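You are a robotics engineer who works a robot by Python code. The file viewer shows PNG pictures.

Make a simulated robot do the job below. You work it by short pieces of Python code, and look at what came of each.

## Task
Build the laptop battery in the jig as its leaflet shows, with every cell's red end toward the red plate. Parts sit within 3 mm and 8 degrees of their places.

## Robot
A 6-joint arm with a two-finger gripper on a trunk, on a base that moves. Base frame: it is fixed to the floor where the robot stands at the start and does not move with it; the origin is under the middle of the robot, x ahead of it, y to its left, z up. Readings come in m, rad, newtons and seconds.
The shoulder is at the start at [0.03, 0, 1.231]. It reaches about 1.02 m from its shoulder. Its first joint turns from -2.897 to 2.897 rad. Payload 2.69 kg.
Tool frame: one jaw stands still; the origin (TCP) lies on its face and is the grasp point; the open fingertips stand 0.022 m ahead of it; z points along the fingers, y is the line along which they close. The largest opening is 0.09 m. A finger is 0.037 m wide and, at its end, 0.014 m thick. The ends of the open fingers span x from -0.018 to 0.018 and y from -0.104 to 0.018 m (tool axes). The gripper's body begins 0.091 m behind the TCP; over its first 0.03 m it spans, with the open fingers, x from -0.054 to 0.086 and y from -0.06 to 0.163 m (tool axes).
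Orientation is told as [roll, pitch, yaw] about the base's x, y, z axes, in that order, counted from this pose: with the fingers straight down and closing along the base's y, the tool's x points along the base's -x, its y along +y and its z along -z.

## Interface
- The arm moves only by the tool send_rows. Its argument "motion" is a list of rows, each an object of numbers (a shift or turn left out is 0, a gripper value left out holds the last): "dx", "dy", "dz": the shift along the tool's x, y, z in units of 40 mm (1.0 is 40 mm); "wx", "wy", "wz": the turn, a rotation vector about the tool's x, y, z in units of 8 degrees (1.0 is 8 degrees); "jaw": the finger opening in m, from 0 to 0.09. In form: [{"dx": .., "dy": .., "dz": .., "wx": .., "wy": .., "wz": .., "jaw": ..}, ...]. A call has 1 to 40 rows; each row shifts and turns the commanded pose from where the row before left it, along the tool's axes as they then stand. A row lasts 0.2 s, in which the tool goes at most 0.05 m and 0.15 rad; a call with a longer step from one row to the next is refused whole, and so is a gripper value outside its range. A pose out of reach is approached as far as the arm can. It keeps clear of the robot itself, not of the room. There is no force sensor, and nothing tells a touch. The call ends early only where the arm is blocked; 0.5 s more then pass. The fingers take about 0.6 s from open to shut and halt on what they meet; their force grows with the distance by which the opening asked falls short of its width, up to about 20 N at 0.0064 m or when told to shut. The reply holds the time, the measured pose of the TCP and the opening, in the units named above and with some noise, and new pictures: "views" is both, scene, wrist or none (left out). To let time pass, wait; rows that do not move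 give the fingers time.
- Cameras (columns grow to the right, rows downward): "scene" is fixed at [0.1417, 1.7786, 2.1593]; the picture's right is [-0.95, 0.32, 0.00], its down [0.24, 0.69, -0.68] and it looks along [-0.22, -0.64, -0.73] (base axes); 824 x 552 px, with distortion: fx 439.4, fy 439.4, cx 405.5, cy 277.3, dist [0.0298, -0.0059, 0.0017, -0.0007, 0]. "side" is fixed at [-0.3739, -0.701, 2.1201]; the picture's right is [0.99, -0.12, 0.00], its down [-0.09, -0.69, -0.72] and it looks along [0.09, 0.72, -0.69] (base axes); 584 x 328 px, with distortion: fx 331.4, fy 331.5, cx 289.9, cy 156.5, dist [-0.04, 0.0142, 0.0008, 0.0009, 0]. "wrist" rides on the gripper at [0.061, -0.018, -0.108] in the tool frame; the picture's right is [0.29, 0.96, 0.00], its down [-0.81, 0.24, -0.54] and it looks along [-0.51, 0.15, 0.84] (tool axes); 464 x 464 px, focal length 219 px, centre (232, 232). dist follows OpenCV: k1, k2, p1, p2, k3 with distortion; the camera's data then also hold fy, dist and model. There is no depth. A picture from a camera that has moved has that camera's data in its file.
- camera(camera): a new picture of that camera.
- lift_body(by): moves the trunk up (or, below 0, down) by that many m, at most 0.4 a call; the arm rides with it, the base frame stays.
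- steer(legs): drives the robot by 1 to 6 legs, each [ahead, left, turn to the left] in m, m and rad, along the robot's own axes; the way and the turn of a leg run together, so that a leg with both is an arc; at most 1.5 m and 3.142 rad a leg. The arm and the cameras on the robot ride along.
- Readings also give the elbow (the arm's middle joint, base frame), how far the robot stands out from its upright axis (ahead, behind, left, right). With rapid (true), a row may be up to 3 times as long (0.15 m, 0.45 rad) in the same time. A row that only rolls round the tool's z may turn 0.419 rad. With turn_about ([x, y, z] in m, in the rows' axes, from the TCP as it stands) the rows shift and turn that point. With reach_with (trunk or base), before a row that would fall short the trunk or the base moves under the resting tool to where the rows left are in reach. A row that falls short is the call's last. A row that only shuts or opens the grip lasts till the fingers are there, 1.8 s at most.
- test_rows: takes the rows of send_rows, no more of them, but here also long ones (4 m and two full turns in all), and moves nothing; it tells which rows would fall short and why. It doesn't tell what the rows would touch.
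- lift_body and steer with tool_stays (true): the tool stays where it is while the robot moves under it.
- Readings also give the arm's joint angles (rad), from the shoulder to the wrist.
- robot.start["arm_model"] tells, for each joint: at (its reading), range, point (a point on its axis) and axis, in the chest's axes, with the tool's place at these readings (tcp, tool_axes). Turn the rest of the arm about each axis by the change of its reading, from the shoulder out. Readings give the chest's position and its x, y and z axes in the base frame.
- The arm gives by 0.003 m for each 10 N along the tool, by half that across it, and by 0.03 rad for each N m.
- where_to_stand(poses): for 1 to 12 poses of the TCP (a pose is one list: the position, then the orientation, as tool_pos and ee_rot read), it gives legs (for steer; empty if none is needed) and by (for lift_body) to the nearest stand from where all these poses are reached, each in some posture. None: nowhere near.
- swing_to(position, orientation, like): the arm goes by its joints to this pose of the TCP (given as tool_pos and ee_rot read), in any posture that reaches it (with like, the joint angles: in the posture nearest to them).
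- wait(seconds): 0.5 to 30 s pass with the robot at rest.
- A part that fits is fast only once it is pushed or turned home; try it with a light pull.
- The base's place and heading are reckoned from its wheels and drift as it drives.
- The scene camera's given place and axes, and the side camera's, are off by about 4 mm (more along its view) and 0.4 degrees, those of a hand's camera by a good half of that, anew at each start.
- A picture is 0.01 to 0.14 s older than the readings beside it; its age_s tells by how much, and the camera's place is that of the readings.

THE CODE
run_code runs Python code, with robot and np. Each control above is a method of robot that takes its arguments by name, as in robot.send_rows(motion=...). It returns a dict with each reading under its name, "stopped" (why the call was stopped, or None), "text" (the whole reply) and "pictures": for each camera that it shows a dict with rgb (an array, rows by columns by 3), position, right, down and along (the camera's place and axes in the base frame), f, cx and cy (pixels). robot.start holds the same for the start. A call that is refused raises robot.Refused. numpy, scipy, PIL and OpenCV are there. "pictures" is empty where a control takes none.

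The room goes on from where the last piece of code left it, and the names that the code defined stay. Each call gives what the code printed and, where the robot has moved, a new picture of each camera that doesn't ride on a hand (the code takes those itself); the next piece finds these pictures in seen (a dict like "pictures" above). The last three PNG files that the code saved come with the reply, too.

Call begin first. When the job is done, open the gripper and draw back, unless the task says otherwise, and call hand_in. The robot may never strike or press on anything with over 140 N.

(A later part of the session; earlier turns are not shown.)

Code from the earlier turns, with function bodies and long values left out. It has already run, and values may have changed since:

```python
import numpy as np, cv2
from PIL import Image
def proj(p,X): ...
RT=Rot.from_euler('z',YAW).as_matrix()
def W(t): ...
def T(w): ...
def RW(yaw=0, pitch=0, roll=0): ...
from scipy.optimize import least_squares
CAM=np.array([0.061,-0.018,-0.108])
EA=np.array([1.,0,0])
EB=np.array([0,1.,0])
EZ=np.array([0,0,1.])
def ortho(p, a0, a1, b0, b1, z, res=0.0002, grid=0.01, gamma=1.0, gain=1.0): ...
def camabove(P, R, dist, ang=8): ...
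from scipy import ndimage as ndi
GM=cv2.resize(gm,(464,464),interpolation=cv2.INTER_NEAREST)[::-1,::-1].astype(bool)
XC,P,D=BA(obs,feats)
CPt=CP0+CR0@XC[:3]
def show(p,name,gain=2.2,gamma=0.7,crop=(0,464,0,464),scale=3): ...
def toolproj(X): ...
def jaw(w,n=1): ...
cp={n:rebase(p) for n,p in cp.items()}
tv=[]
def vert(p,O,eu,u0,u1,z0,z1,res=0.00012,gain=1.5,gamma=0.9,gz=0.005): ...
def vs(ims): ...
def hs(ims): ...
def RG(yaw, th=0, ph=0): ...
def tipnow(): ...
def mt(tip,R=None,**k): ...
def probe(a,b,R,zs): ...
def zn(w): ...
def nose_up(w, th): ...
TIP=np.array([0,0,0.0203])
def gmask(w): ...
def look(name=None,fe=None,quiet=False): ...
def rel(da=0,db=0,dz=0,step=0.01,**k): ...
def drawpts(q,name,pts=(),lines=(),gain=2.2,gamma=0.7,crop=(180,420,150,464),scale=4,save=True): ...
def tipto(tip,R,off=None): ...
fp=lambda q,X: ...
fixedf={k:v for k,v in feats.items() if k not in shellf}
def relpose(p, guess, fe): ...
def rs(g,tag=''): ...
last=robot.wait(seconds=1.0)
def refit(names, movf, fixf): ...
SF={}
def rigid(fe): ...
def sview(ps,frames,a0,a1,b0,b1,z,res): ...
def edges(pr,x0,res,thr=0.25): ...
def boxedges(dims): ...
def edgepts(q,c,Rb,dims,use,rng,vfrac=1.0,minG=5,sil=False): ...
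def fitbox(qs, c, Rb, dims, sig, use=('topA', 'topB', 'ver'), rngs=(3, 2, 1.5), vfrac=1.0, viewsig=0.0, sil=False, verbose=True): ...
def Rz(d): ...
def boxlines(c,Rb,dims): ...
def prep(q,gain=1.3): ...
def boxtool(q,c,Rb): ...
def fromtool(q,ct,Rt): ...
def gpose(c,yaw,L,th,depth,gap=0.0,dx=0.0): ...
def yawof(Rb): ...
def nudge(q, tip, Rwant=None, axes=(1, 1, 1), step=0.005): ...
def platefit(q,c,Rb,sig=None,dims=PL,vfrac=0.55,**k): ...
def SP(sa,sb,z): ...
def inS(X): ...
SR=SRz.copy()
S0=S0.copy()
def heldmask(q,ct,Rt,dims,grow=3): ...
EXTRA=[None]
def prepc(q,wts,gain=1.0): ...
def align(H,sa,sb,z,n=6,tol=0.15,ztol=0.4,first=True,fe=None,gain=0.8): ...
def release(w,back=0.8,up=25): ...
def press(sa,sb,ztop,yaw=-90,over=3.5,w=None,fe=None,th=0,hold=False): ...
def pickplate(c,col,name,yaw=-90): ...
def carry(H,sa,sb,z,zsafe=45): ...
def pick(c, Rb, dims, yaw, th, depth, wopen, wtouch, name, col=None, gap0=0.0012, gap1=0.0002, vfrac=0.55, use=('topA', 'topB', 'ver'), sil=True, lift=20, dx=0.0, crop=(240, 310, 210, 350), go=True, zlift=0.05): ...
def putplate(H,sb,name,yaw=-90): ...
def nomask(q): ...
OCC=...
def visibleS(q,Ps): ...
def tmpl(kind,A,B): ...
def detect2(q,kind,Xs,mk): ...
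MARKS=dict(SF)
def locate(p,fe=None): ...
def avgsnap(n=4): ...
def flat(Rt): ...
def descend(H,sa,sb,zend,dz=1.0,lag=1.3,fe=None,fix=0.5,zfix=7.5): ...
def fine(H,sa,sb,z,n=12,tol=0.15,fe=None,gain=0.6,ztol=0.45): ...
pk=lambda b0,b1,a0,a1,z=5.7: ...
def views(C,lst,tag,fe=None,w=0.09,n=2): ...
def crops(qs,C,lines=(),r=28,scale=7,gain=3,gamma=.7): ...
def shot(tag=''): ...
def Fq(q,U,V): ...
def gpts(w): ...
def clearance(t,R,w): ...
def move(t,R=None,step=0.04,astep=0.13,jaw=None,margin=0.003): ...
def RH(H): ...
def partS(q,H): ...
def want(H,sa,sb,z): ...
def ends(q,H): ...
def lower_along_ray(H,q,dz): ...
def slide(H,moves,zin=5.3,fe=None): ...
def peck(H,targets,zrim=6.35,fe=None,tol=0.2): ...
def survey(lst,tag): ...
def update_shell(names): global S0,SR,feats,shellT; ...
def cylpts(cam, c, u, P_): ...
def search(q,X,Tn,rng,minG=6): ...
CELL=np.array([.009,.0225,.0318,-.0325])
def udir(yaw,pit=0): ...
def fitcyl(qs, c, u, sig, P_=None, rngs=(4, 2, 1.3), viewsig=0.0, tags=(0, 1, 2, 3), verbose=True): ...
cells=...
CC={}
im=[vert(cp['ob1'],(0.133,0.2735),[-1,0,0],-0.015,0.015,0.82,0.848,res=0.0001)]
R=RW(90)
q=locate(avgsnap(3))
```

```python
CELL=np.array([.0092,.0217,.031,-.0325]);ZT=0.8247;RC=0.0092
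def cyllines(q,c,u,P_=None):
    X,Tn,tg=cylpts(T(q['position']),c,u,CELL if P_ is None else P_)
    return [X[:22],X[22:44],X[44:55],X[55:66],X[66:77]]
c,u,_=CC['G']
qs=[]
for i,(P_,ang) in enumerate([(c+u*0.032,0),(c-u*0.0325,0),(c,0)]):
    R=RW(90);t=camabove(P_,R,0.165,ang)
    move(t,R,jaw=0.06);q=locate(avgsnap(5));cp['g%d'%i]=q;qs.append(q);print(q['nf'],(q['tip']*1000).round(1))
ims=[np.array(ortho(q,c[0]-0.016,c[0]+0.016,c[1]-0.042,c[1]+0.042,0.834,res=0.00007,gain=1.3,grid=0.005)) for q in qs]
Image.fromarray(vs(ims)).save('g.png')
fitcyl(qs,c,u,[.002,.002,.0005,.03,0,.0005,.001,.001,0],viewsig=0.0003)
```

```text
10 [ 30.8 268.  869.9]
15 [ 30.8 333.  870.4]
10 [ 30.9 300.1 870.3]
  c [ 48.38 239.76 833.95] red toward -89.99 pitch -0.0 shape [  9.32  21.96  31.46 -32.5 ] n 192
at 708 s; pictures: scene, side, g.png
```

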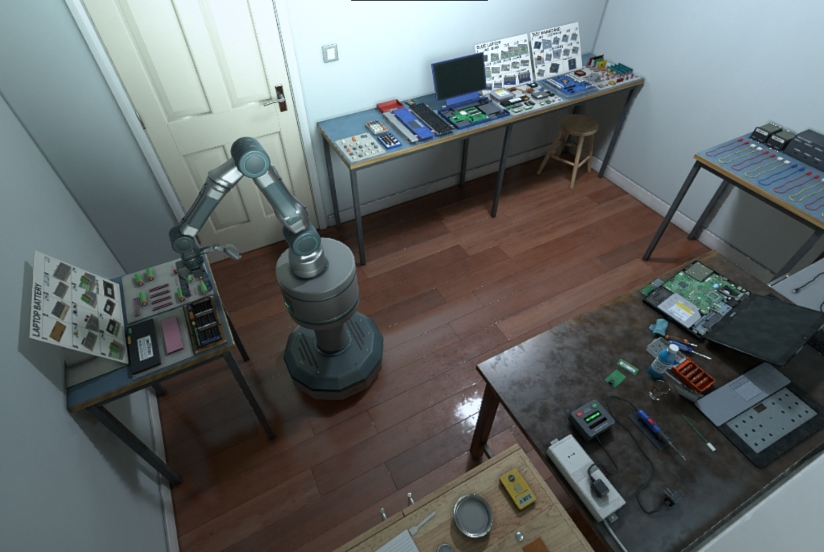

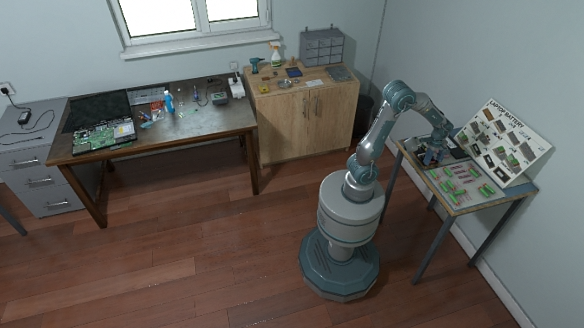

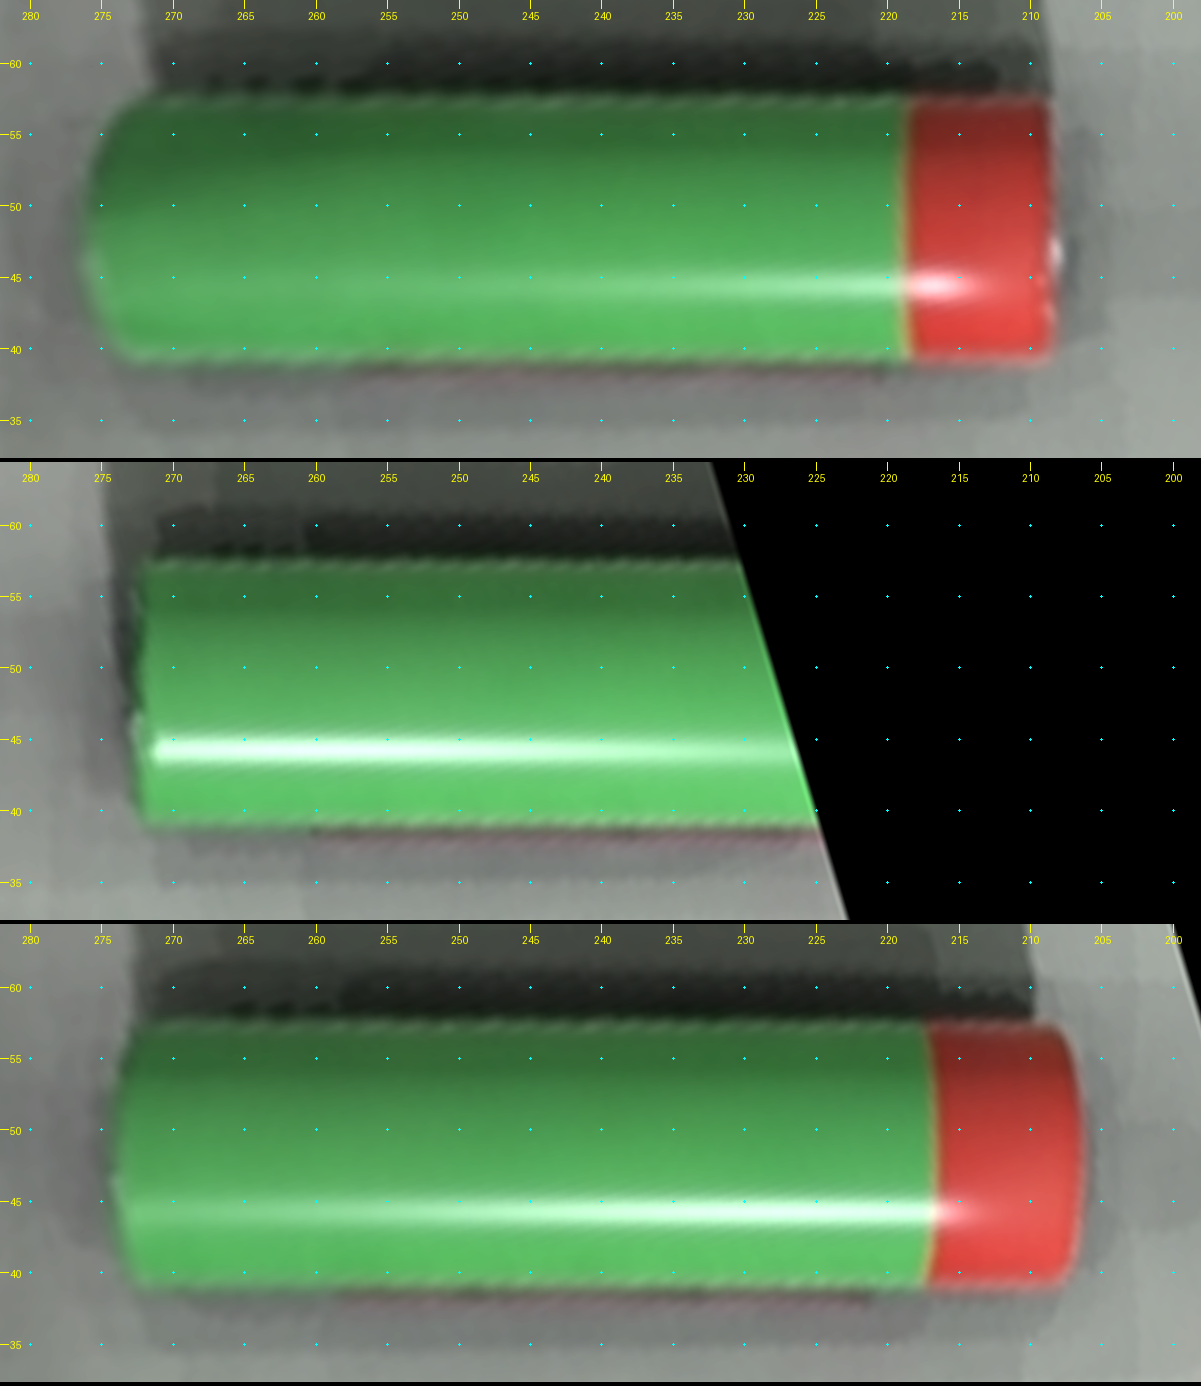

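```python
CELL=np.array([.00925,.0219,.0314,-.0325]);ZC=0.8339
CC['G']=(np.array([.04838,.23976,ZC]),np.array([0,-1.,0]),CELL)
def angof(u): return np.degrees(np.arctan2(u[1],u[0]))
def cellgrip(c,u,yaw0,th,zt,gap,dx=0):
    yaw=yaw0+((angof(u)-yaw0+90)%180-90);t=np.radians(th);zt=ZT+zt/1000
    d=(RC+gap/1000+(ZC-zt)*np.sin(t))/np.cos(t);tip=c+Rz(yaw)@EB*d+Rz(yaw)@EA*dx/1000;tip[2]=zt
    return tip,RG(yaw,th)
def cellview(q,c,u,crop=(250,420,190,330),scale=4): return drawpts(q,'',lines=cyllines(q,c,u),gain=1.5,gamma=.8,crop=crop,scale=scale,save=False)
def lookn(n=2,fe=None,name='k'):
    q=locate(avgsnap(n),fe);cp[name]=q;return q
def pickcell(key,yaw0,th=10,zt=2.3,wopen=0.0245,dx=0,gap0=1.6,gap1=0.4,go=True,lift=22):
    c,u,_=CC[key];c=np.r_[c[:2],ZC];ims=[]
    tip,R=cellgrip(c,u,yaw0,th,zt,gap0,dx)
    mt(tip+[0,0,0.045],R,step=0.03,jaw=wopen);mt(tip+[0,0,0.021],R,step=0.015)
    for dz in(0.010,0.0):
        q=lookn();c,u,_=fitcyl([q],c,u,[.002,.002,0,.04,0,0,0,0,0]);ims.append(cellview(q,c,u))
        tip,R=cellgrip(c,u,yaw0,th,zt,gap0,dx);nudge(q,tip+[0,0,dz],R,step=0.005)
    q=lookn();c,u,_=fitcyl([q],c,u,[.001,.001,0,.02,0,0,0,0,0],rngs=(2,1.3));ims.append(cellview(q,c,u));CC[key]=(c,u,CELL)
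    print('cell in tool',(q['tR'].T@(c-q['tp'])*1000).round(2),'tip above tray',round((q['tip'][2]-ZT)*1000,2),'nf',q['nf'])
    Image.fromarray(hs(ims)).save('pick.png')
    if not go: return
    return closecell(key,q,gap1,lift,ims)
def closecell(key,q,gap1=0.4,lift=22,ims=[]):
    c,u,_=CC[key];ct=q['tR'].T@(c-q['tp']);g=-ct[1]-RC;yh=q['tR'][:,1]*[1,1,0]
    if g*1000>gap1+0.2: rel(*(-yh*(g*1000-gap1)))
    w1=jaw(0.0165,2);w2=jaw(0.009,2);print('widths',w1,w2)
    q=lookn(fe={});ct[1]=-RC;ut=q['tR'].T@u;ut=np.array([np.sign(ut[0]),0,0.])
    rel(dz=4,step=0.002);rel(dz=lift-4,step=0.006)
    Hc=inhand(dict(c=ct,u=ut),ims=list(ims));return Hc
def cellmask(Hc,grow=3):
    V=np.array([Hc['c']+Hc['u']*s+RC*np.array([0,np.cos(a),np.sin(a)]) for s in(-.033,.033) for a in np.linspace(0,6.28,16)])
    m=np.zeros((464,464),np.uint8);cv2.fillConvexPoly(m,cv2.convexHull(np.round(toolproj(V)).astype(np.int32)),1)
    return ndi.binary_dilation(m>0,iterations=grow)
def inhand(Hc,ims=[],sig=(.002,.0003,.0006,.004,.02),q=None,name='pick'):
    q=lookn(3,fe={}) if q is None else q
    c,u,_=fitcyl([q],q['tp']+q['tR']@Hc['c'],q['tR']@Hc['u'],list(sig)+[0]*4,rngs=(3,2,1.3),verbose=False)
    Hn=dict(c=q['tR'].T@(c-q['tp']),u=q['tR'].T@u);EXTRA[0]=cellmask(Hn)
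    print('in hand',(Hn['c']*1000).round(2),Hn['u'].round(3),'w',last['width'])
    Image.fromarray(hs(list(ims)+[cellview(q,c,u)])).save(name+'.png');return Hn
pickcell('G',90,go=False)
```

```text
c [ 48.53 240.14 833.9 ] red toward -89.93 pitch -0.0 shape [  9.25  21.9   31.4  -32.5 ] n 73
  c [ 48.45 240.03 833.9 ] red toward -89.97 pitch 0.0 shape [  9.25  21.9   31.4  -32.5 ] n 74
  c [ 48.39 240.13 833.9 ] red toward -89.95 pitch -0.0 shape [  9.25  21.9   31.4  -32.5 ] n 63
cell in tool [  0.38 -11.28  10.98] tip above tray 1.98 nf 3
at 712 s; pictures: scene, side, pick.png
```

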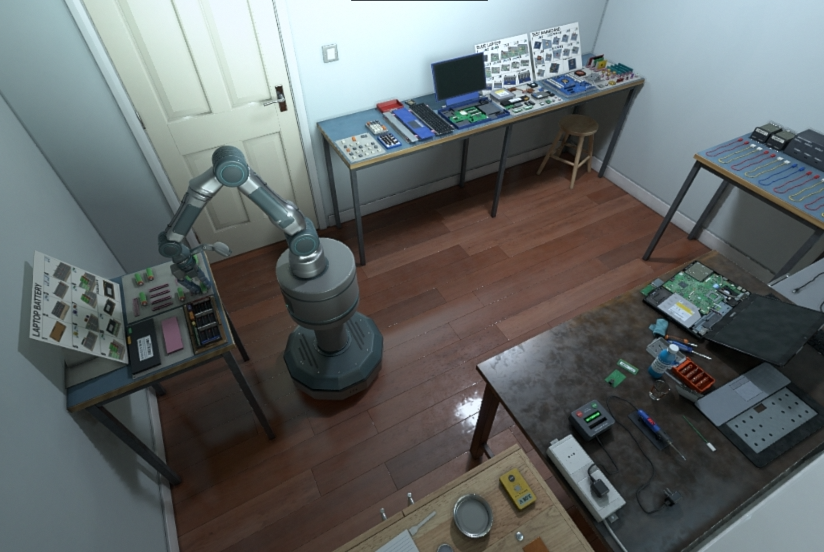

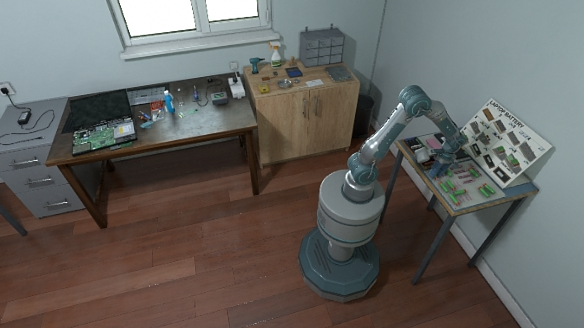

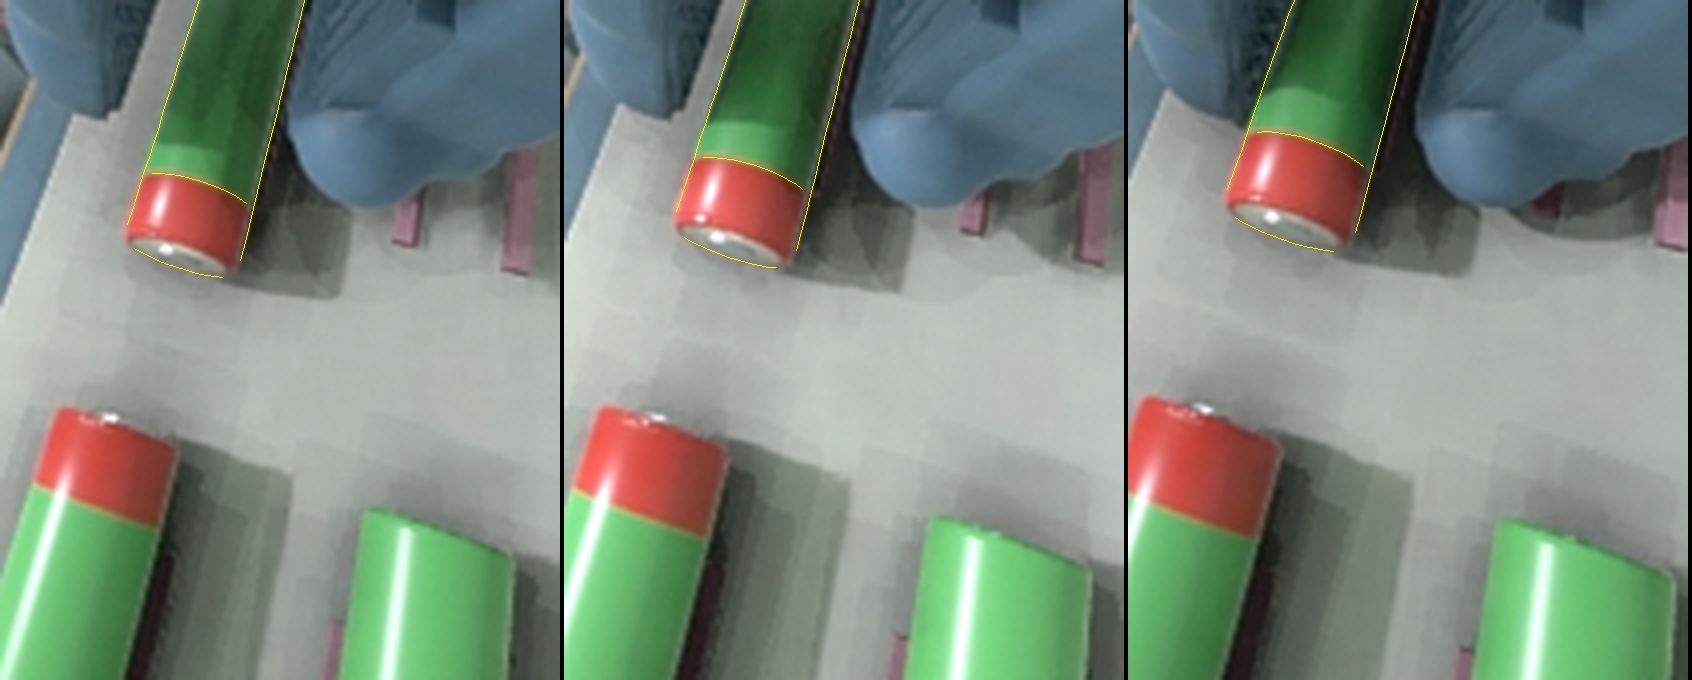

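```python
def cellview(q,c,u,crop=(200,330,200,310),scale=5): return drawpts(q,'',lines=cyllines(q,c,u),gain=1.5,gamma=.8,crop=crop,scale=scale,save=False)
Hc=closecell('G',cp['k'])
show(cp['k'],'full',gain=1.4,gamma=.8,scale=2)
```

```text
widths 0.0169 0.0164
in hand [-0.61 -8.76 11.78] [ 1.    -0.001  0.023] w 0.0164
at 716 s; pictures: scene, side, pick.png, full.png
```

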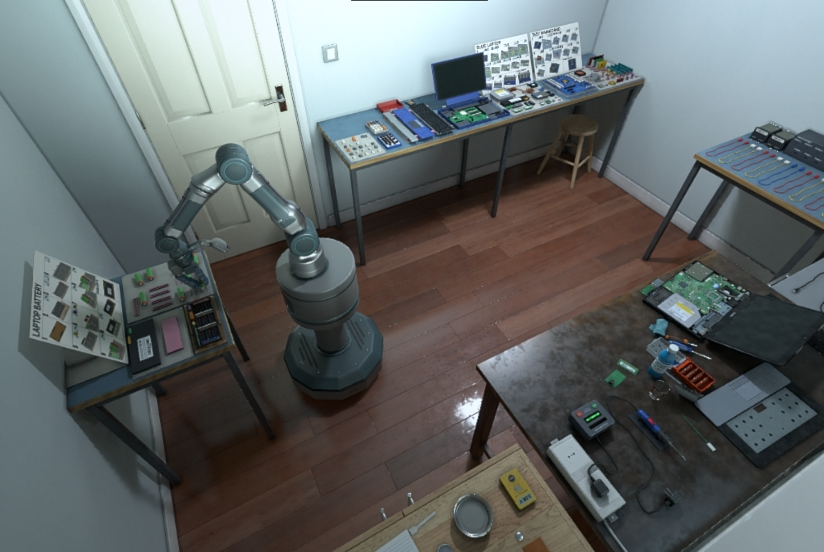

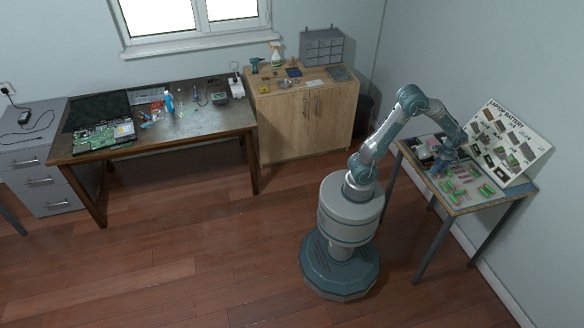

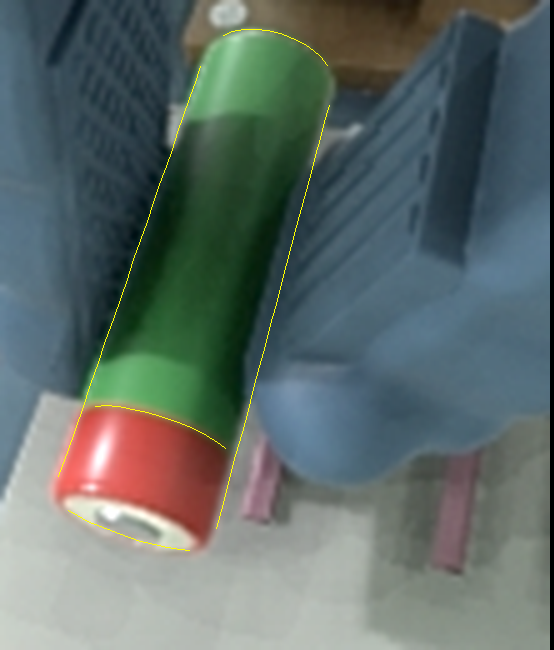

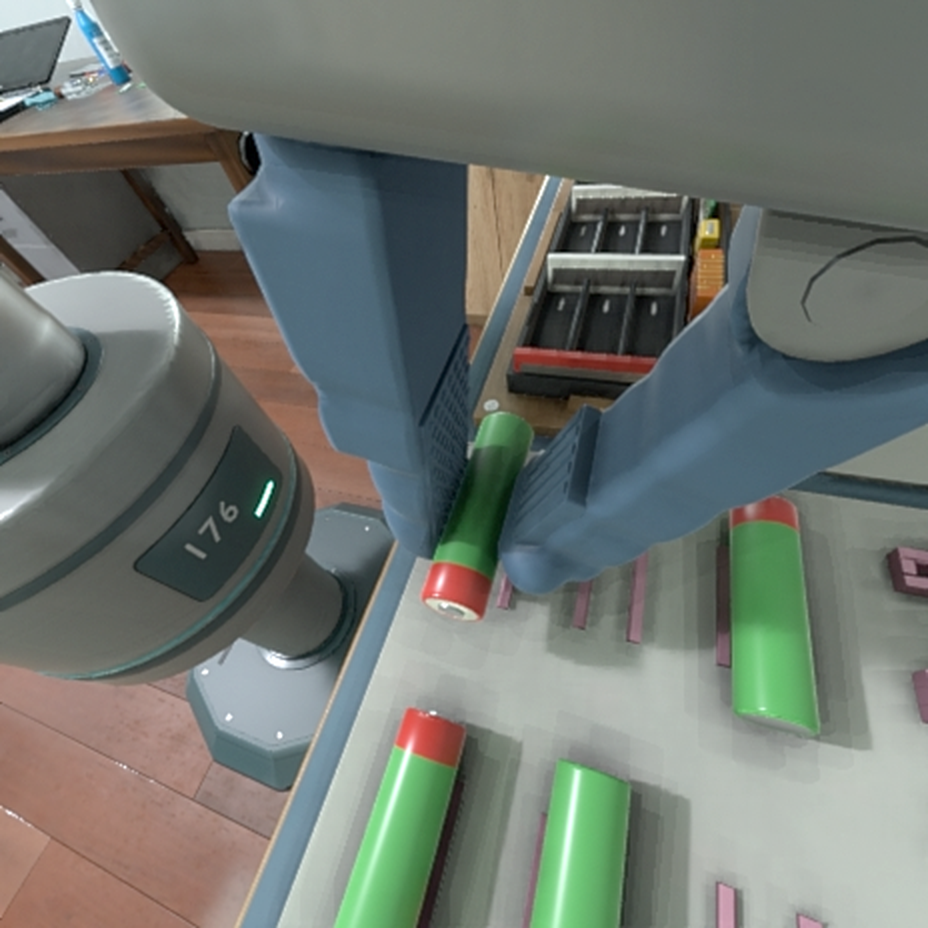

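```python
q=lookn(5,fe={})
def tryfit(q,sig,tags,c0=(0,-.009,.011),P_=None):
    c,u,_=fitcyl([q],q['tp']+q['tR']@np.array(c0),q['tR']@np.array([1.,0,0]),list(sig)+[0]*4,rngs=(3,2,1.3),verbose=False,tags=tags,P_=P_)
    print(tags,sig,(q['tR'].T@(c-q['tp'])*1000).round(2),(q['tR'].T@u).round(3))
for tags in[(0,1),(0,2),(0,3),(0,1,3),(0,1,2,3)]:
    tryfit(q,(.002,.0005,0,.004,0),tags)
for tags in[(0,1,3),(0,1,2,3)]:
    tryfit(q,(.002,.0005,.002,.004,0),tags);tryfit(q,(.002,.0005,.002,.004,.03),tags)
print('on the tray, known height:')
for n in('g0','g1','g2'):
    for tags in[(0,1),(0,2),(0,3)]:
        print(n,tags,end='');fitcyl([cp[n]],*CC['G'][:2],[.002,.002,0,.02,0,0,0,0,0],tags=tags)
```

```text
(0, 1) (0.002, 0.0005, 0, 0.004, 0) [ 0.01 -8.68 11.06] [ 1. -0. -0.]
(0, 2) (0.002, 0.0005, 0, 0.004, 0) [-0.55 -8.77 11.04] [ 1.    -0.002 -0.   ]
(0, 3) (0.002, 0.0005, 0, 0.004, 0) [-0.39 -8.84 11.03] [ 1.    -0.002 -0.   ]
(0, 1, 3) (0.002, 0.0005, 0, 0.004, 0) [-0.11 -8.78 11.04] [1.    0.001 0.   ]
(0, 1, 2, 3) (0.002, 0.0005, 0, 0.004, 0) [-0.29 -8.87 11.02] [1. 0. 0.]
(0, 1, 3) (0.002, 0.0005, 0.002, 0.004, 0) [ 0.21 -8.84 10.39] [1.    0.001 0.   ]
(0, 1, 3) (0.002, 0.0005, 0.002, 0.004, 0.03) [-0.6  -8.75 11.81] [ 1.    -0.001  0.023]
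(0, 1, 2, 3) (0.002, 0.0005, 0.002, 0.004, 0) [-0.26 -8.79 11.03] [1.    0.002 0.   ]
(0, 1, 2, 3) (0.002, 0.0005, 0.002, 0.004, 0.03) [-0.72 -8.71 12.  ] [ 1.    -0.001  0.026]
on the tray, known height:
g0 (0, 1)  c [ 48.5  239.99 833.9 ] red toward -89.86 pitch -0.0 shape [  9.25  21.9   31.4  -32.5 ] n 55
g0 (0, 2)  c [ 48.49 239.98 833.9 ] red toward -89.83 pitch -0.0 shape [  9.25  21.9   31.4  -32.5 ] n 55
g0 (0, 3)  c [ 48.49 240.02 833.9 ] red toward -89.83 pitch -0.0 shape [  9.25  21.9   31.4  -32.5 ] n 55
g1 (0, 1)  c [ 48.24 240.13 833.9 ] red toward -90.16 pitch -0.0 shape [  9.25  21.9   31.4  -32.5 ] n 30
g1 (0, 2)  c [ 48.24 240.13 833.9 ] red toward -90.16 pitch -0.0 shape [  9.25  21.9   31.4  -32.5 ] n 30
g1 (0, 3)  c [ 48.25 239.64 833.9 ] red toward -90.11 pitch -0.0 shape [  9.25  21.9   31.4  -32.5 ] n 38
g2 (0, 1)  c [ 48.37 239.57 833.9 ] red toward -90.06 pitch -0.0 shape [  9.25  21.9   31.4  -32.5 ] n 55
g2 (0, 2)  c [ 48.37 239.59 833.9 ] red toward -90.07 pitch -0.0 shape [  9.25  21.9   31.4  -32.5 ] n 55
g2 (0, 3)  c [ 48.38 239.77 833.9 ] red toward -90.08 pitch -0.0 shape [  9.25  21.9   31.4  -32.5 ] n 55
at 716 s; pictures: none, as the robot has not moved
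```

```python
BAY={2:13.1,1:-8.8,0:-31.1};GRP={0:69.75,1:-0.13,2:-70.0}
def inhand(Hc,ims=[],sig=(.002,.0003,.0004,.004,.006),q=None,name='pick'):
    q=lookn(3,fe={}) if q is None else q
    c,u,_=fitcyl([q],q['tp']+q['tR']@Hc['c'],q['tR']@Hc['u'],list(sig)+[0]*4,rngs=(3,2,1.3),verbose=False)
    Hn=dict(c=q['tR'].T@(c-q['tp']),u=q['tR'].T@u);EXTRA[0]=cellmask(Hn)
    print('in hand',(Hn['c']*1000).round(2),Hn['u'].round(3),'w',last['width'])
    Image.fromarray(hs(list(ims)+[cellview(q,c,u)])).save(name+'.png');return Hn
Hc=inhand(dict(c=np.array([0,-.0089,.0111]),u=np.array([1.,0,0])),q=cp['k'])
def cellS(q,Hc):
    u=SR.T@q['tR']@Hc['u'];u=u*np.sign(-u[1])
    return inS(q['tp']+q['tR']@Hc['c']),np.degrees([np.arctan2(u[0],-u[1]),np.arcsin(u[2])]),inS(q['tip'])[2]
def wantcell(Hc,sa,sb,ztip,th=-4):
    R=RG(90+yawof(SR),th);tR=RT.T@R;off=tR@(TIP-Hc['c'])
    tip=SP(sa,sb,0)+off;tip[2]=S0[2]+ztip/1000;return tip,R
def slip(q,Hc):
    o=[]
    for tags in[(1,),(3,)]:
        c,u,_=fitcyl([q],q['tp']+q['tR']@Hc['c'],q['tR']@Hc['u'],[.002]+[0]*8,rngs=(3,1.5),verbose=False,tags=tags);o.append((q['tR'].T@(c-q['tp'])-Hc['c'])[0]*1000)
    return np.round(o,2)
def aligncell(Hc,sa,sb,z,th=-4,n=7,tol=(0.3,0.15,0.5),fe=None,gain=0.75):
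    tip,Rw=wantcell(Hc,sa,sb,z,th);q=lookn(1,fe);nudge(q,tip,Rw,step=0.012)
    for i in range(n):
        q=lookn(2,fe);b,e,zt=cellS(q,Hc);d=np.array([sa-b[0],sb-b[1],z-zt])
        ok=(np.abs(d)<tol).all() and np.abs(e).max()<0.4
        if ok or i==n-1: break
        if np.abs(e).max()>0.4: nudge(q,tip,Rw)
        else: rel(*(gain*d*(np.abs(d)>0.6*np.array(tol))))
    print('aligned',b.round(2),'yaw/pitch',e.round(2),'tip z %.2f'%zt,'nf',q['nf'],'rms',round(q['rms'],2),'tries',i+1,'slip',slip(q,Hc));return q
def platelines():
    L=[]
    for sb in(104.64,34.87,-35.13,-104.86):
        L.append([SP(a,sb+b,18.7) for a,b in((-40.5,-1.9),(22.5,-1.9),(22.5,1.9),(-40.5,1.9),(-40.5,-1.9))])
    return L
def bayview(q,Hc,name=None,crop=(180,350,190,330),scale=6,save=False):
    return drawpts(q,name,lines=cyllines(q,q['tp']+q['tR']@Hc['c'],q['tR']@Hc['u'])+platelines(),gain=1.7,gamma=.75,crop=crop,scale=scale,save=save)
def carrycell(Hc,sa,sb,th=-4):
    t=tipnow();mt([t[0],t[1],0.885],step=0.02)
    tip,Rw=wantcell(Hc,sa,sb,53,th);mt(tip,Rw,step=0.025)
    tip,Rw=wantcell(Hc,sa,sb,27,th);mt(tip,Rw,step=0.012)
sa,sb=BAY[2]-0.4,GRP[0]
carrycell(Hc,sa,sb);q=aligncell(Hc,sa,sb,20.5)
Image.fromarray(hs([bayview(q,Hc),drawpts(q,'',gain=1.7,gamma=.75,crop=(180,350,190,330),scale=6,save=False)])).save('bay.png')
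```

```text
in hand [-0.57 -8.78 11.67] [ 1.    -0.001  0.019] w 0.0164
aligned [12.98 69.97 29.42] yaw/pitch [ 0.07 -1.04] tip z 20.24 nf 8 rms 0.13 tries 7 slip [0.12 0.65]
at 724 s; pictures: scene, side, pick.png, bay.png
```

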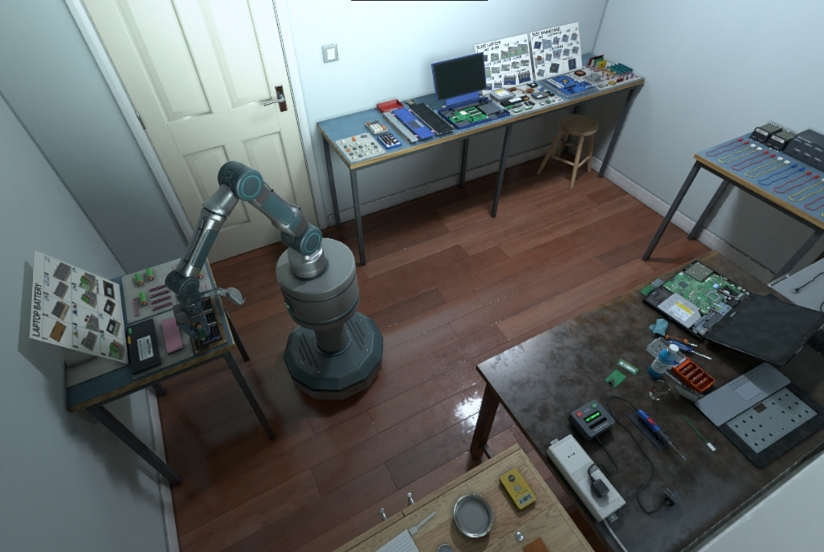

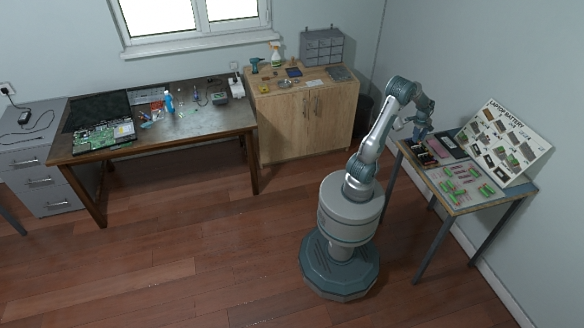

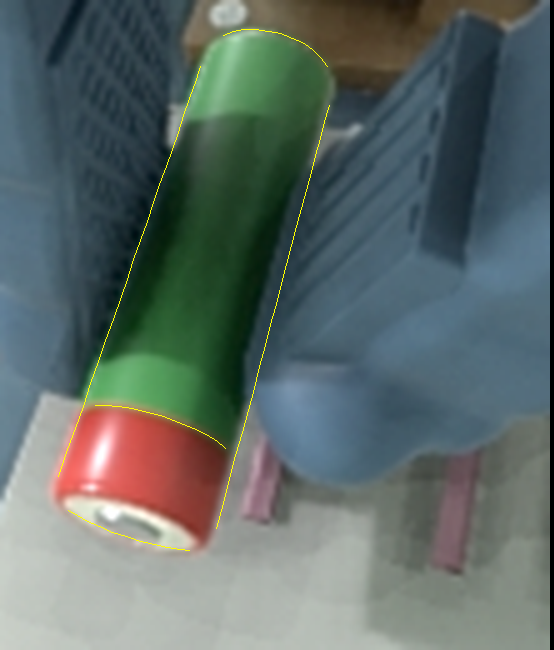

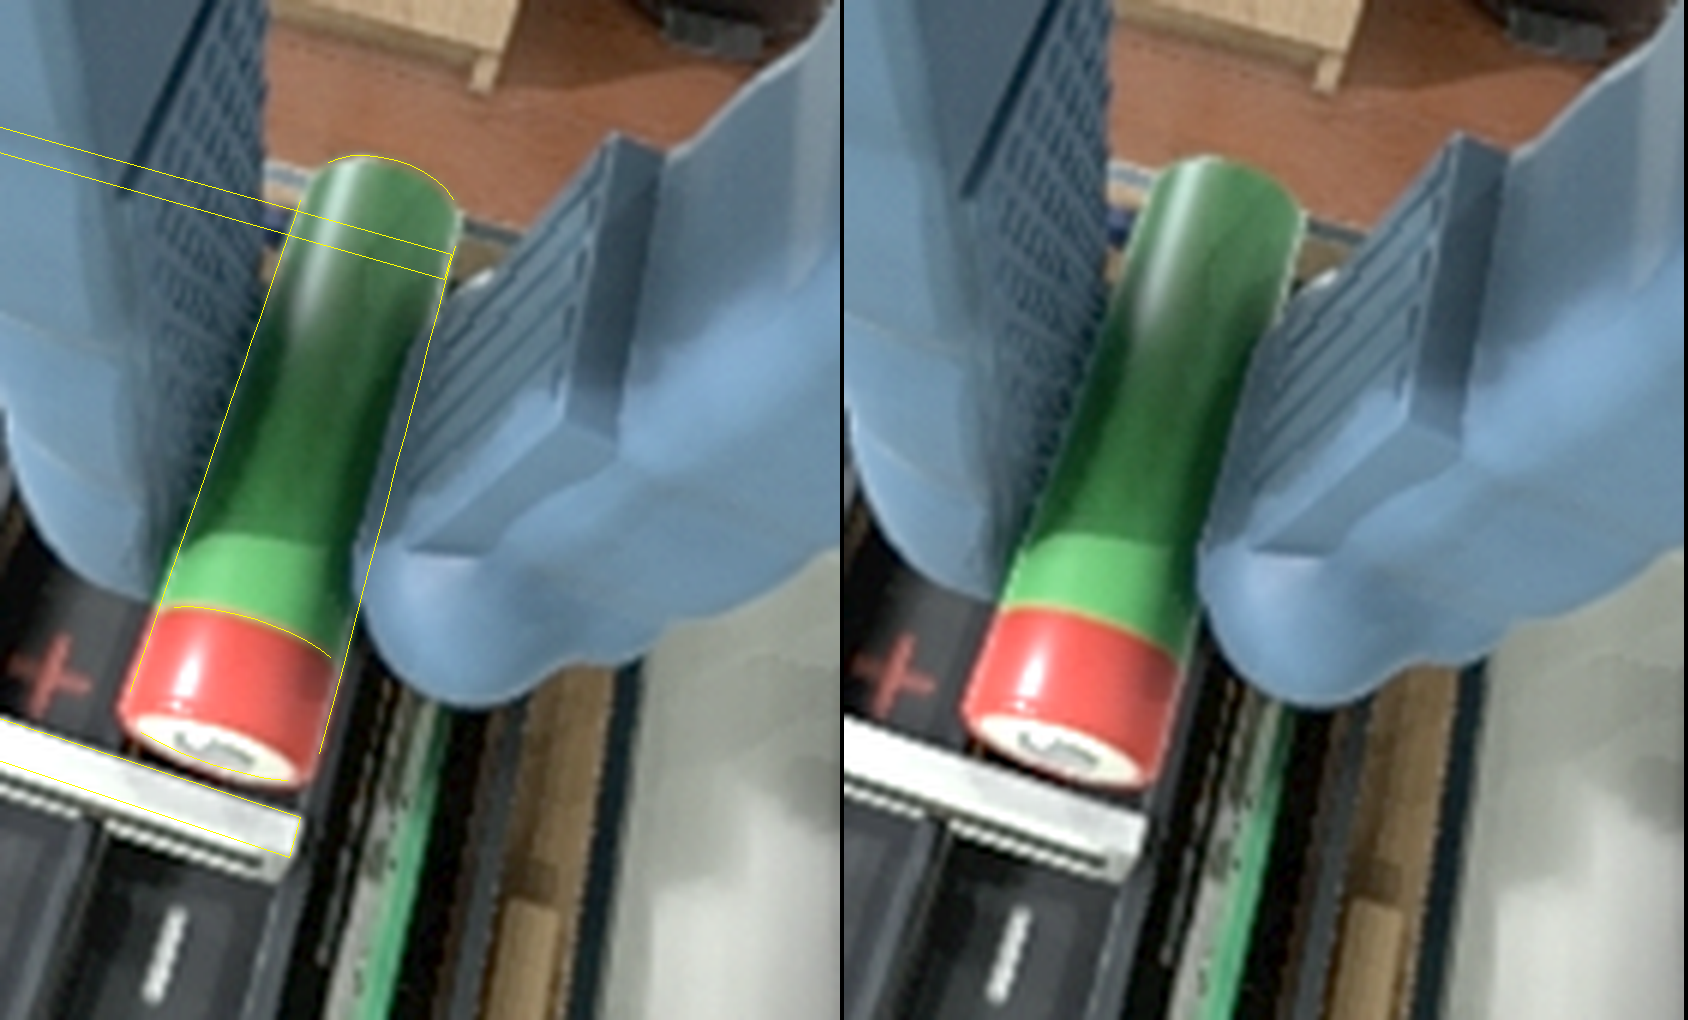

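```python
Hc=dict(c=np.array([-0.0001,-.0088,.0111]),u=np.array([1.,0,0]))
def lowercell(Hc,sa,sb,zend,dz=1.2,fe=None,lag=1.2,zfix=17.5):
    q=lookn(2,fe);b,e,zc=cellS(q,Hc);s0=slip(q,Hc);ims=[]
    while zc>zend+0.05:
        d=np.array([sa,sb])-b[:2];d=np.where(np.abs(d)>[0.3,0.15],0.5*d,0)
        s_=min(dz,zc-zend);zc-=s_;rel(d[0],d[1],-s_)
        q=lookn(2,fe);b,e,zt=cellS(q,Hc);s=slip(q,Hc)-s0
        print('  want %.1f tip %.2f'%(zc,zt),b.round(2),e.round(1),'slip',s,'nf',q['nf'],'w',last['width'])
        if zt-zc>lag or np.abs(s).max()>0.45: print('  touching?');return q,False
    return q,True
q=aligncell(Hc,sa,sb,20.5)
q,ok=lowercell(Hc,sa,sb,10.6)
Image.fromarray(hs([bayview(q,Hc),drawpts(q,'',gain=1.7,gamma=.75,crop=(180,350,190,330),scale=6,save=False)])).save('bay.png')
```

```text
aligned [12.93 69.84 30.22] yaw/pitch [-0.05  0.  ] tip z 20.48 nf 8 rms 0.11 tries 7 slip [0.14 0.35]
  want 19.2 tip 19.46 [12.91 70.37 29.21] [-0. -0.] slip [0. 0.] nf 8 w 0.0164
  want 18.0 tip 18.61 [12.63 69.81 28.38] [-0.1  0. ] slip [-0.01 -0.1 ] nf 8 w 0.0164
  want 16.8 tip 16.99 [13.06 70.02 26.74] [-0. -0.] slip [-0.02 -0.12] nf 8 w 0.0164
  want 15.6 tip 15.99 [12.43 69.64 25.73] [-0.  0.] slip [-0.01 -0.02] nf 8 w 0.0164
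  want 14.4 tip 14.30 [12.23 70.1  24.06] [-0.1  0.1] slip [-0.01 -0.26] nf 8 w 0.0164
  want 13.2 tip 13.61 [12.57 69.34 23.36] [-0.1 -0. ] slip [ 0.   -0.25] nf 8 w 0.0164
  want 12.0 tip 12.57 [12.5  70.03 22.34] [-0.  0.] slip [ 0.01 -0.32] nf 8 w 0.0164
  want 10.8 tip 10.90 [12.48 69.07 20.64] [-0.  0.] slip [ 0.01 -1.04] nf 7 w 0.0164
  touching?
at 732 s; pictures: scene, side, bay.png
```

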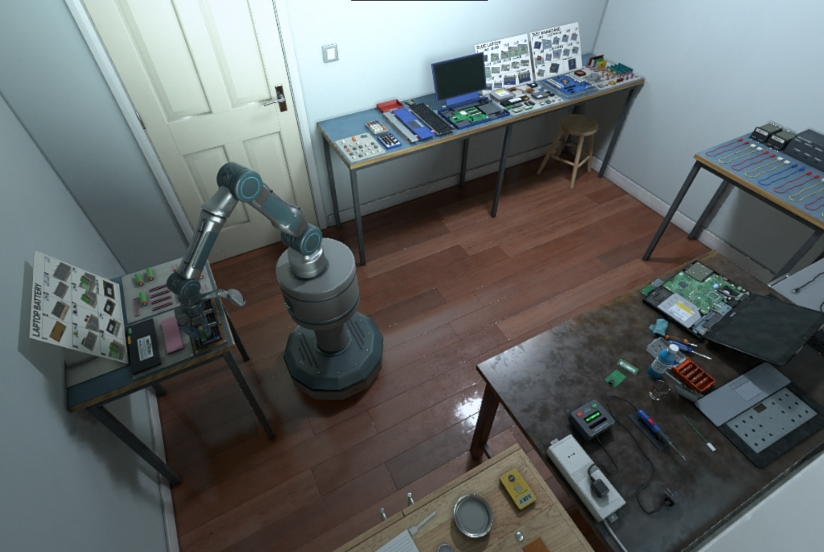

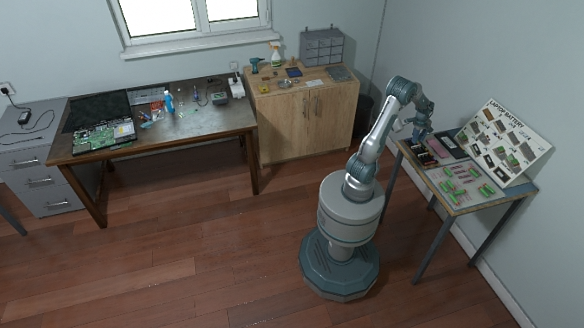

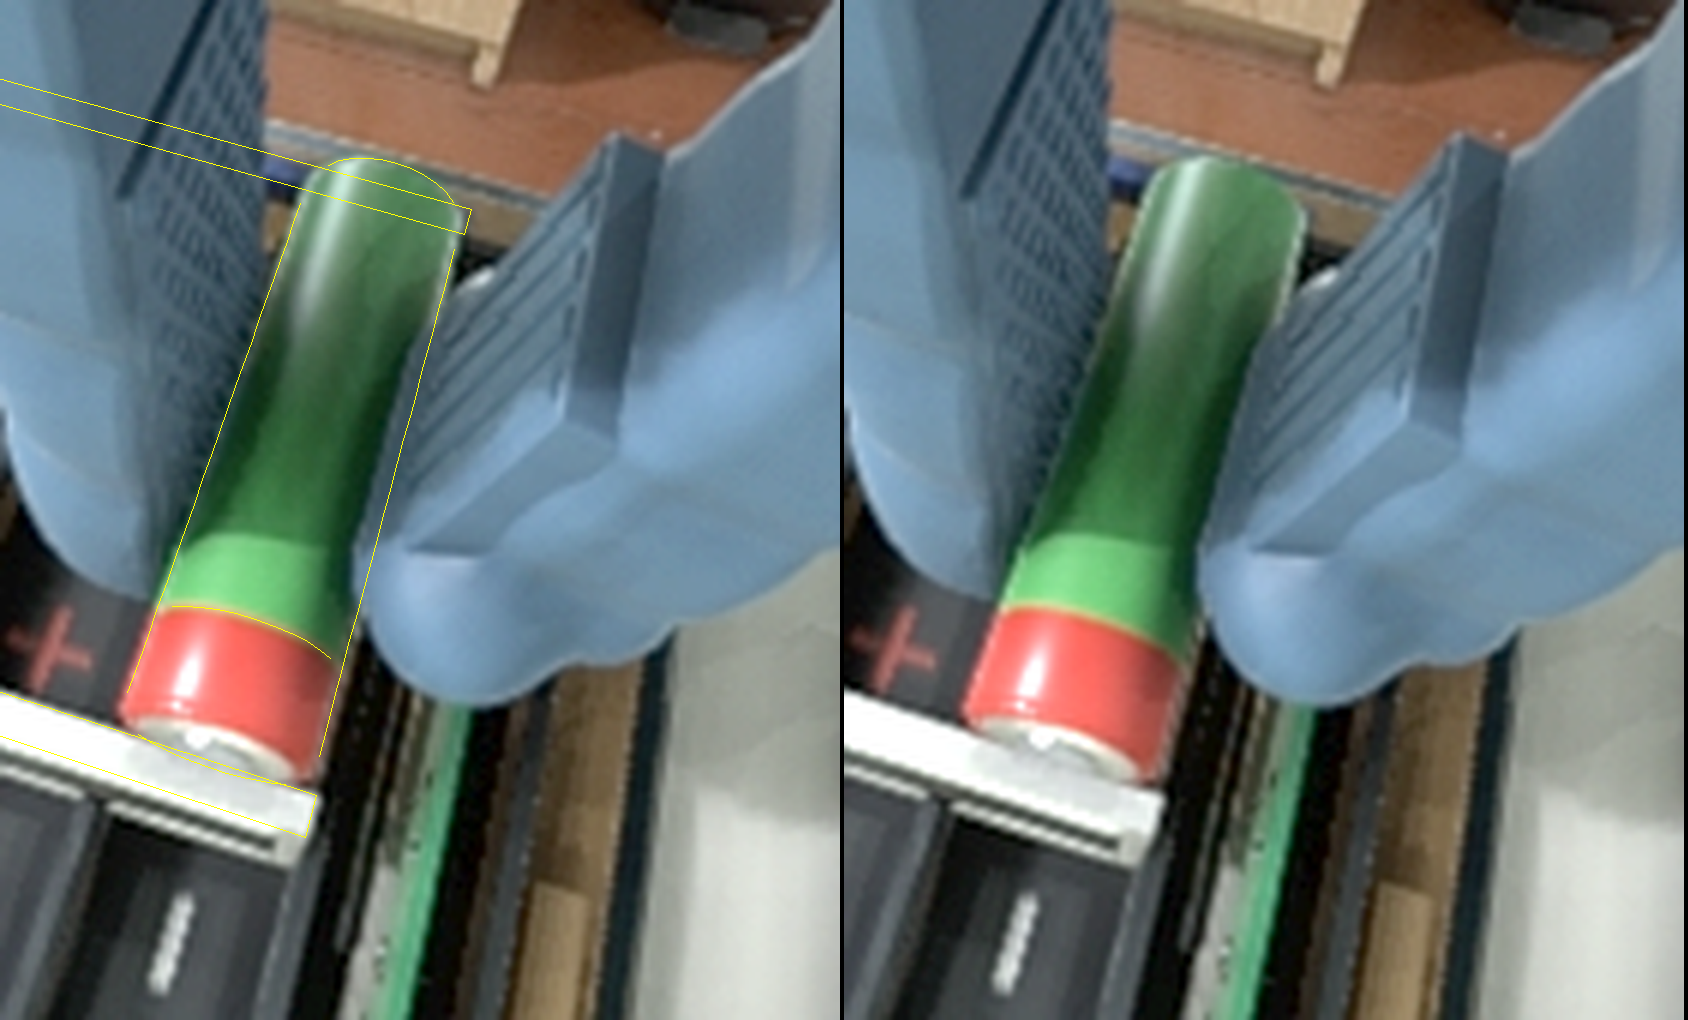

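```python
def centre(Hc,sa,sb,z,fe=None,n=6,tol=(0.5,0.25,0.5)):
    for i in range(n):
        q=lookn(2,fe);b,e,zt=cellS(q,Hc);d=np.array([sa-b[0],sb-b[1],z-zt])
        if (np.abs(d)<tol).all() or i==n-1: break
        rel(*(0.55*d*(np.abs(d)>0.6*np.array(tol))))
    print('centred',b.round(2),'tip %.2f'%zt,'nf',q['nf'],'tries',i+1);return q
q=centre(Hc,sa,sb,10.7)
def letgo():
    print('open',jaw(0.0205,3));EXTRA[0]=None;q=lookn(2);return q
q=letgo()
i1=drawpts(q,'',gain=1.7,gamma=.75,crop=(180,350,190,330),scale=6,save=False)
rel(dz=6,step=0.003);rel(dz=19,step=0.01)
q=lookn(3)
def fitseated(qs,row,col):
    c,u,_=fitcyl(qs,SP(BAY[row],GRP[col],9.3),-SR[:,1],[.001,.001,.002,.01,.02,0,0,0,0],verbose=False,viewsig=0.0001)
    us=SR.T@u;print('cell',row,col,inS(c).round(2),'yaw/pitch',np.degrees([np.arctan2(us[0],-us[1]),np.arcsin(us[2])]).round(1));return c,u
c,u=fitseated([q],2,0)
Image.fromarray(hs([i1,drawpts(q,'',lines=cyllines(q,c,u),gain=1.7,gamma=.75,crop=(180,350,190,330),scale=6,save=False)])).save('bay.png')
```

```text
centred [12.53 69.95 20.58] tip 10.83 nf 8 tries 2
open 0.0202
cell 2 0 [13.99 71.23  5.82] yaw/pitch [-0.3 -3.2]
at 735 s; pictures: scene, side, bay.png
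```

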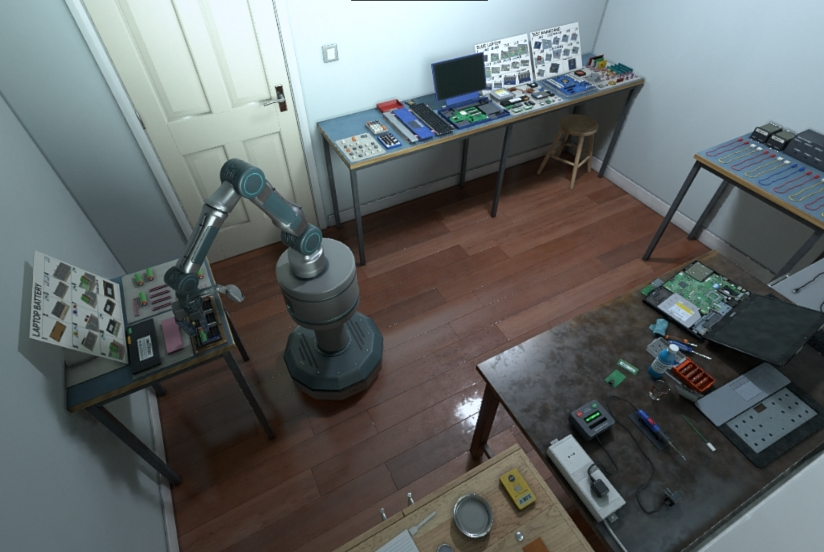

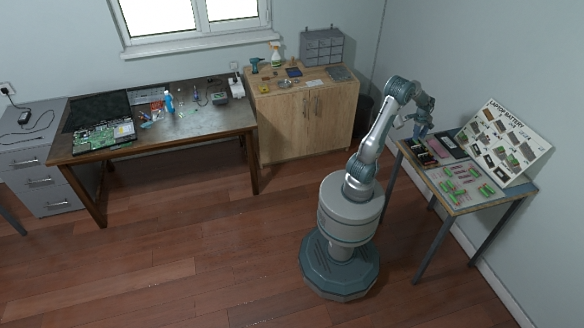

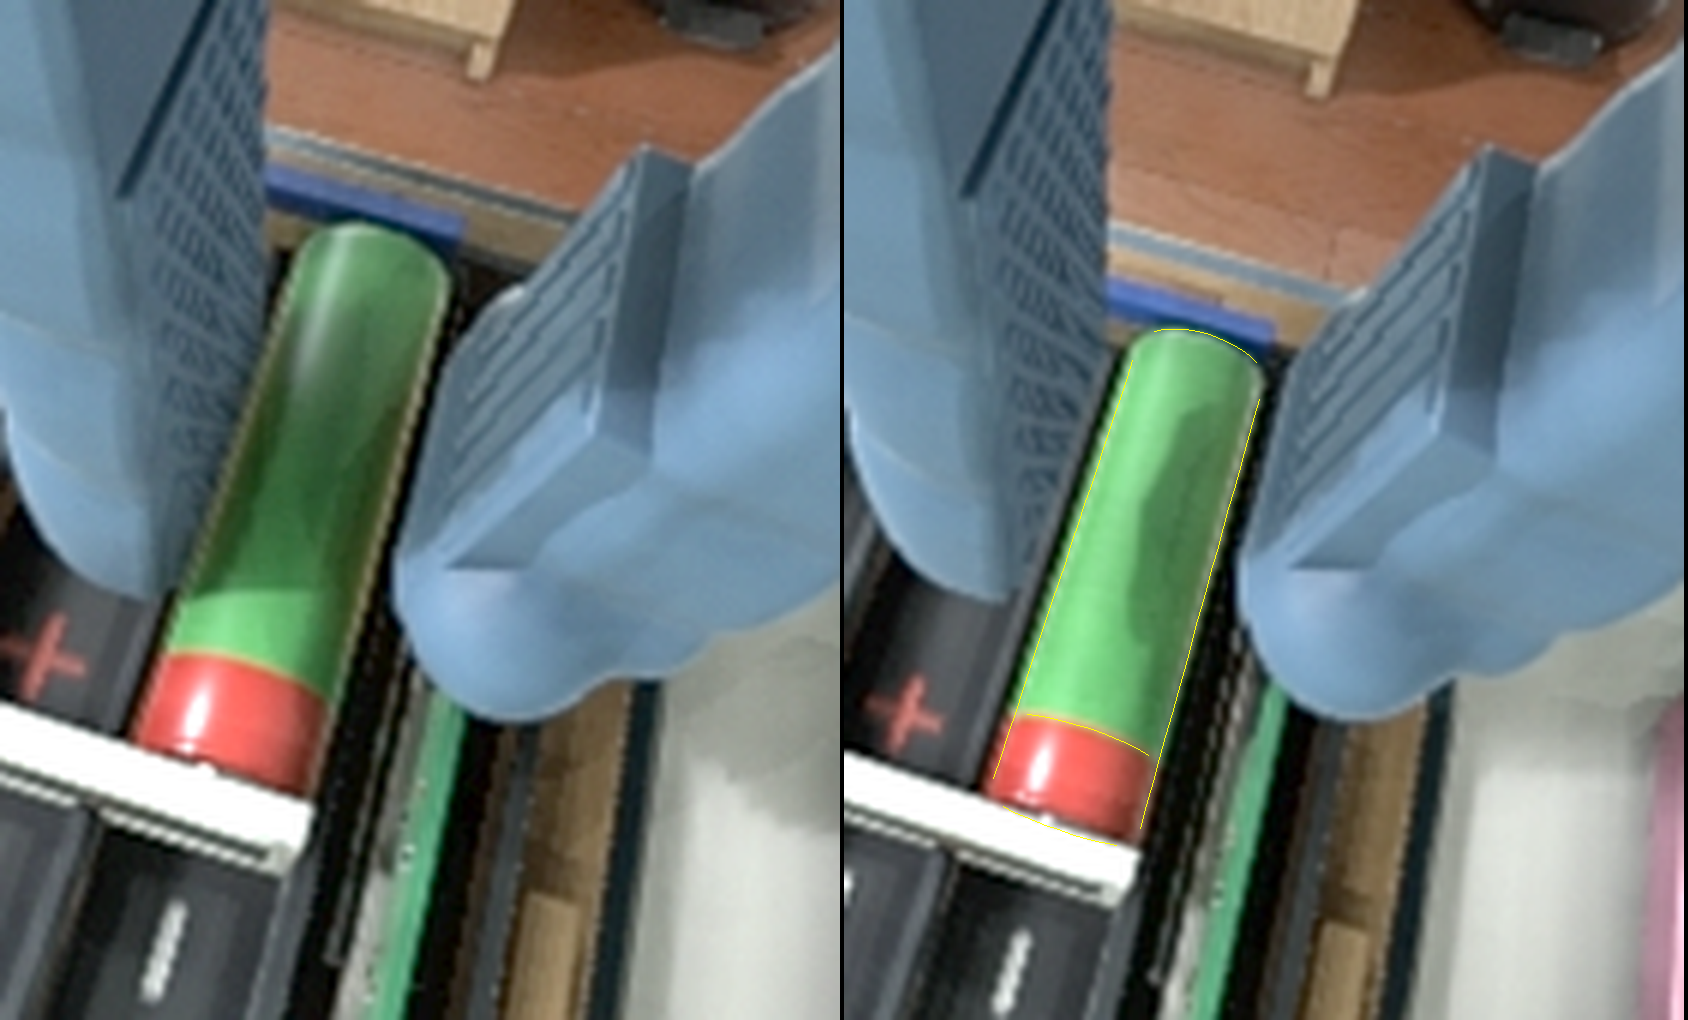

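```python
MARKS0=dict(MARKS)
def filled(row,col):
    for k in('p%d%d'%(row,col),'m%d%d'%(row,col)): MARKS.pop(k,None)
    OCC.append([BAY[row]-7.5,BAY[row]+7.5,GRP[col]-32.5,GRP[col]+32.5,17.5])
filled(2,0)
def sideviews(sa,sb,offs=((-75,0),(0,0),(45,0)),tag='sv',w=0.09):
    out=[]
    for i,(da,db) in enumerate(offs):
        R=RW(90);t=camabove(SP(sa+da,sb+db,9),R,0.165,3);move(t,R,jaw=w);out.append(lookn(2,name=tag+str(i)))
    print('nf',[q['nf'] for q in out]);return out
def fitseated(qs,row,col,tags=(0,1)):
    c,u,_=fitcyl(qs,SP(BAY[row],GRP[col],9.3),-SR[:,1],[.001,.001,.002,.01,.02,0,0,0,0],verbose=False,viewsig=0.0001,tags=tags,rngs=(2.5,1.5,1.2))
    us=SR.T@u;print('cell',row,col,inS(c).round(2),'yaw/pitch',np.degrees([np.arctan2(us[0],-us[1]),np.arcsin(us[2])]).round(1));return c,u
qs=sideviews(BAY[2],GRP[0],offs=((-50,0),(0,0),(50,0),(80,0)))
c,u=fitseated(qs,2,0)
Image.fromarray(hs([crops([q],c,lines=cyllines(q,c,u),r=60,scale=4,gain=1.6) for q in qs])).save('sv.png')
```

```text
nf [7, 8, 7, 6]
cell 2 0 [13.67 69.87  9.59] yaw/pitch [0.1 0. ]
at 739 s; pictures: scene, side, sv.png
```

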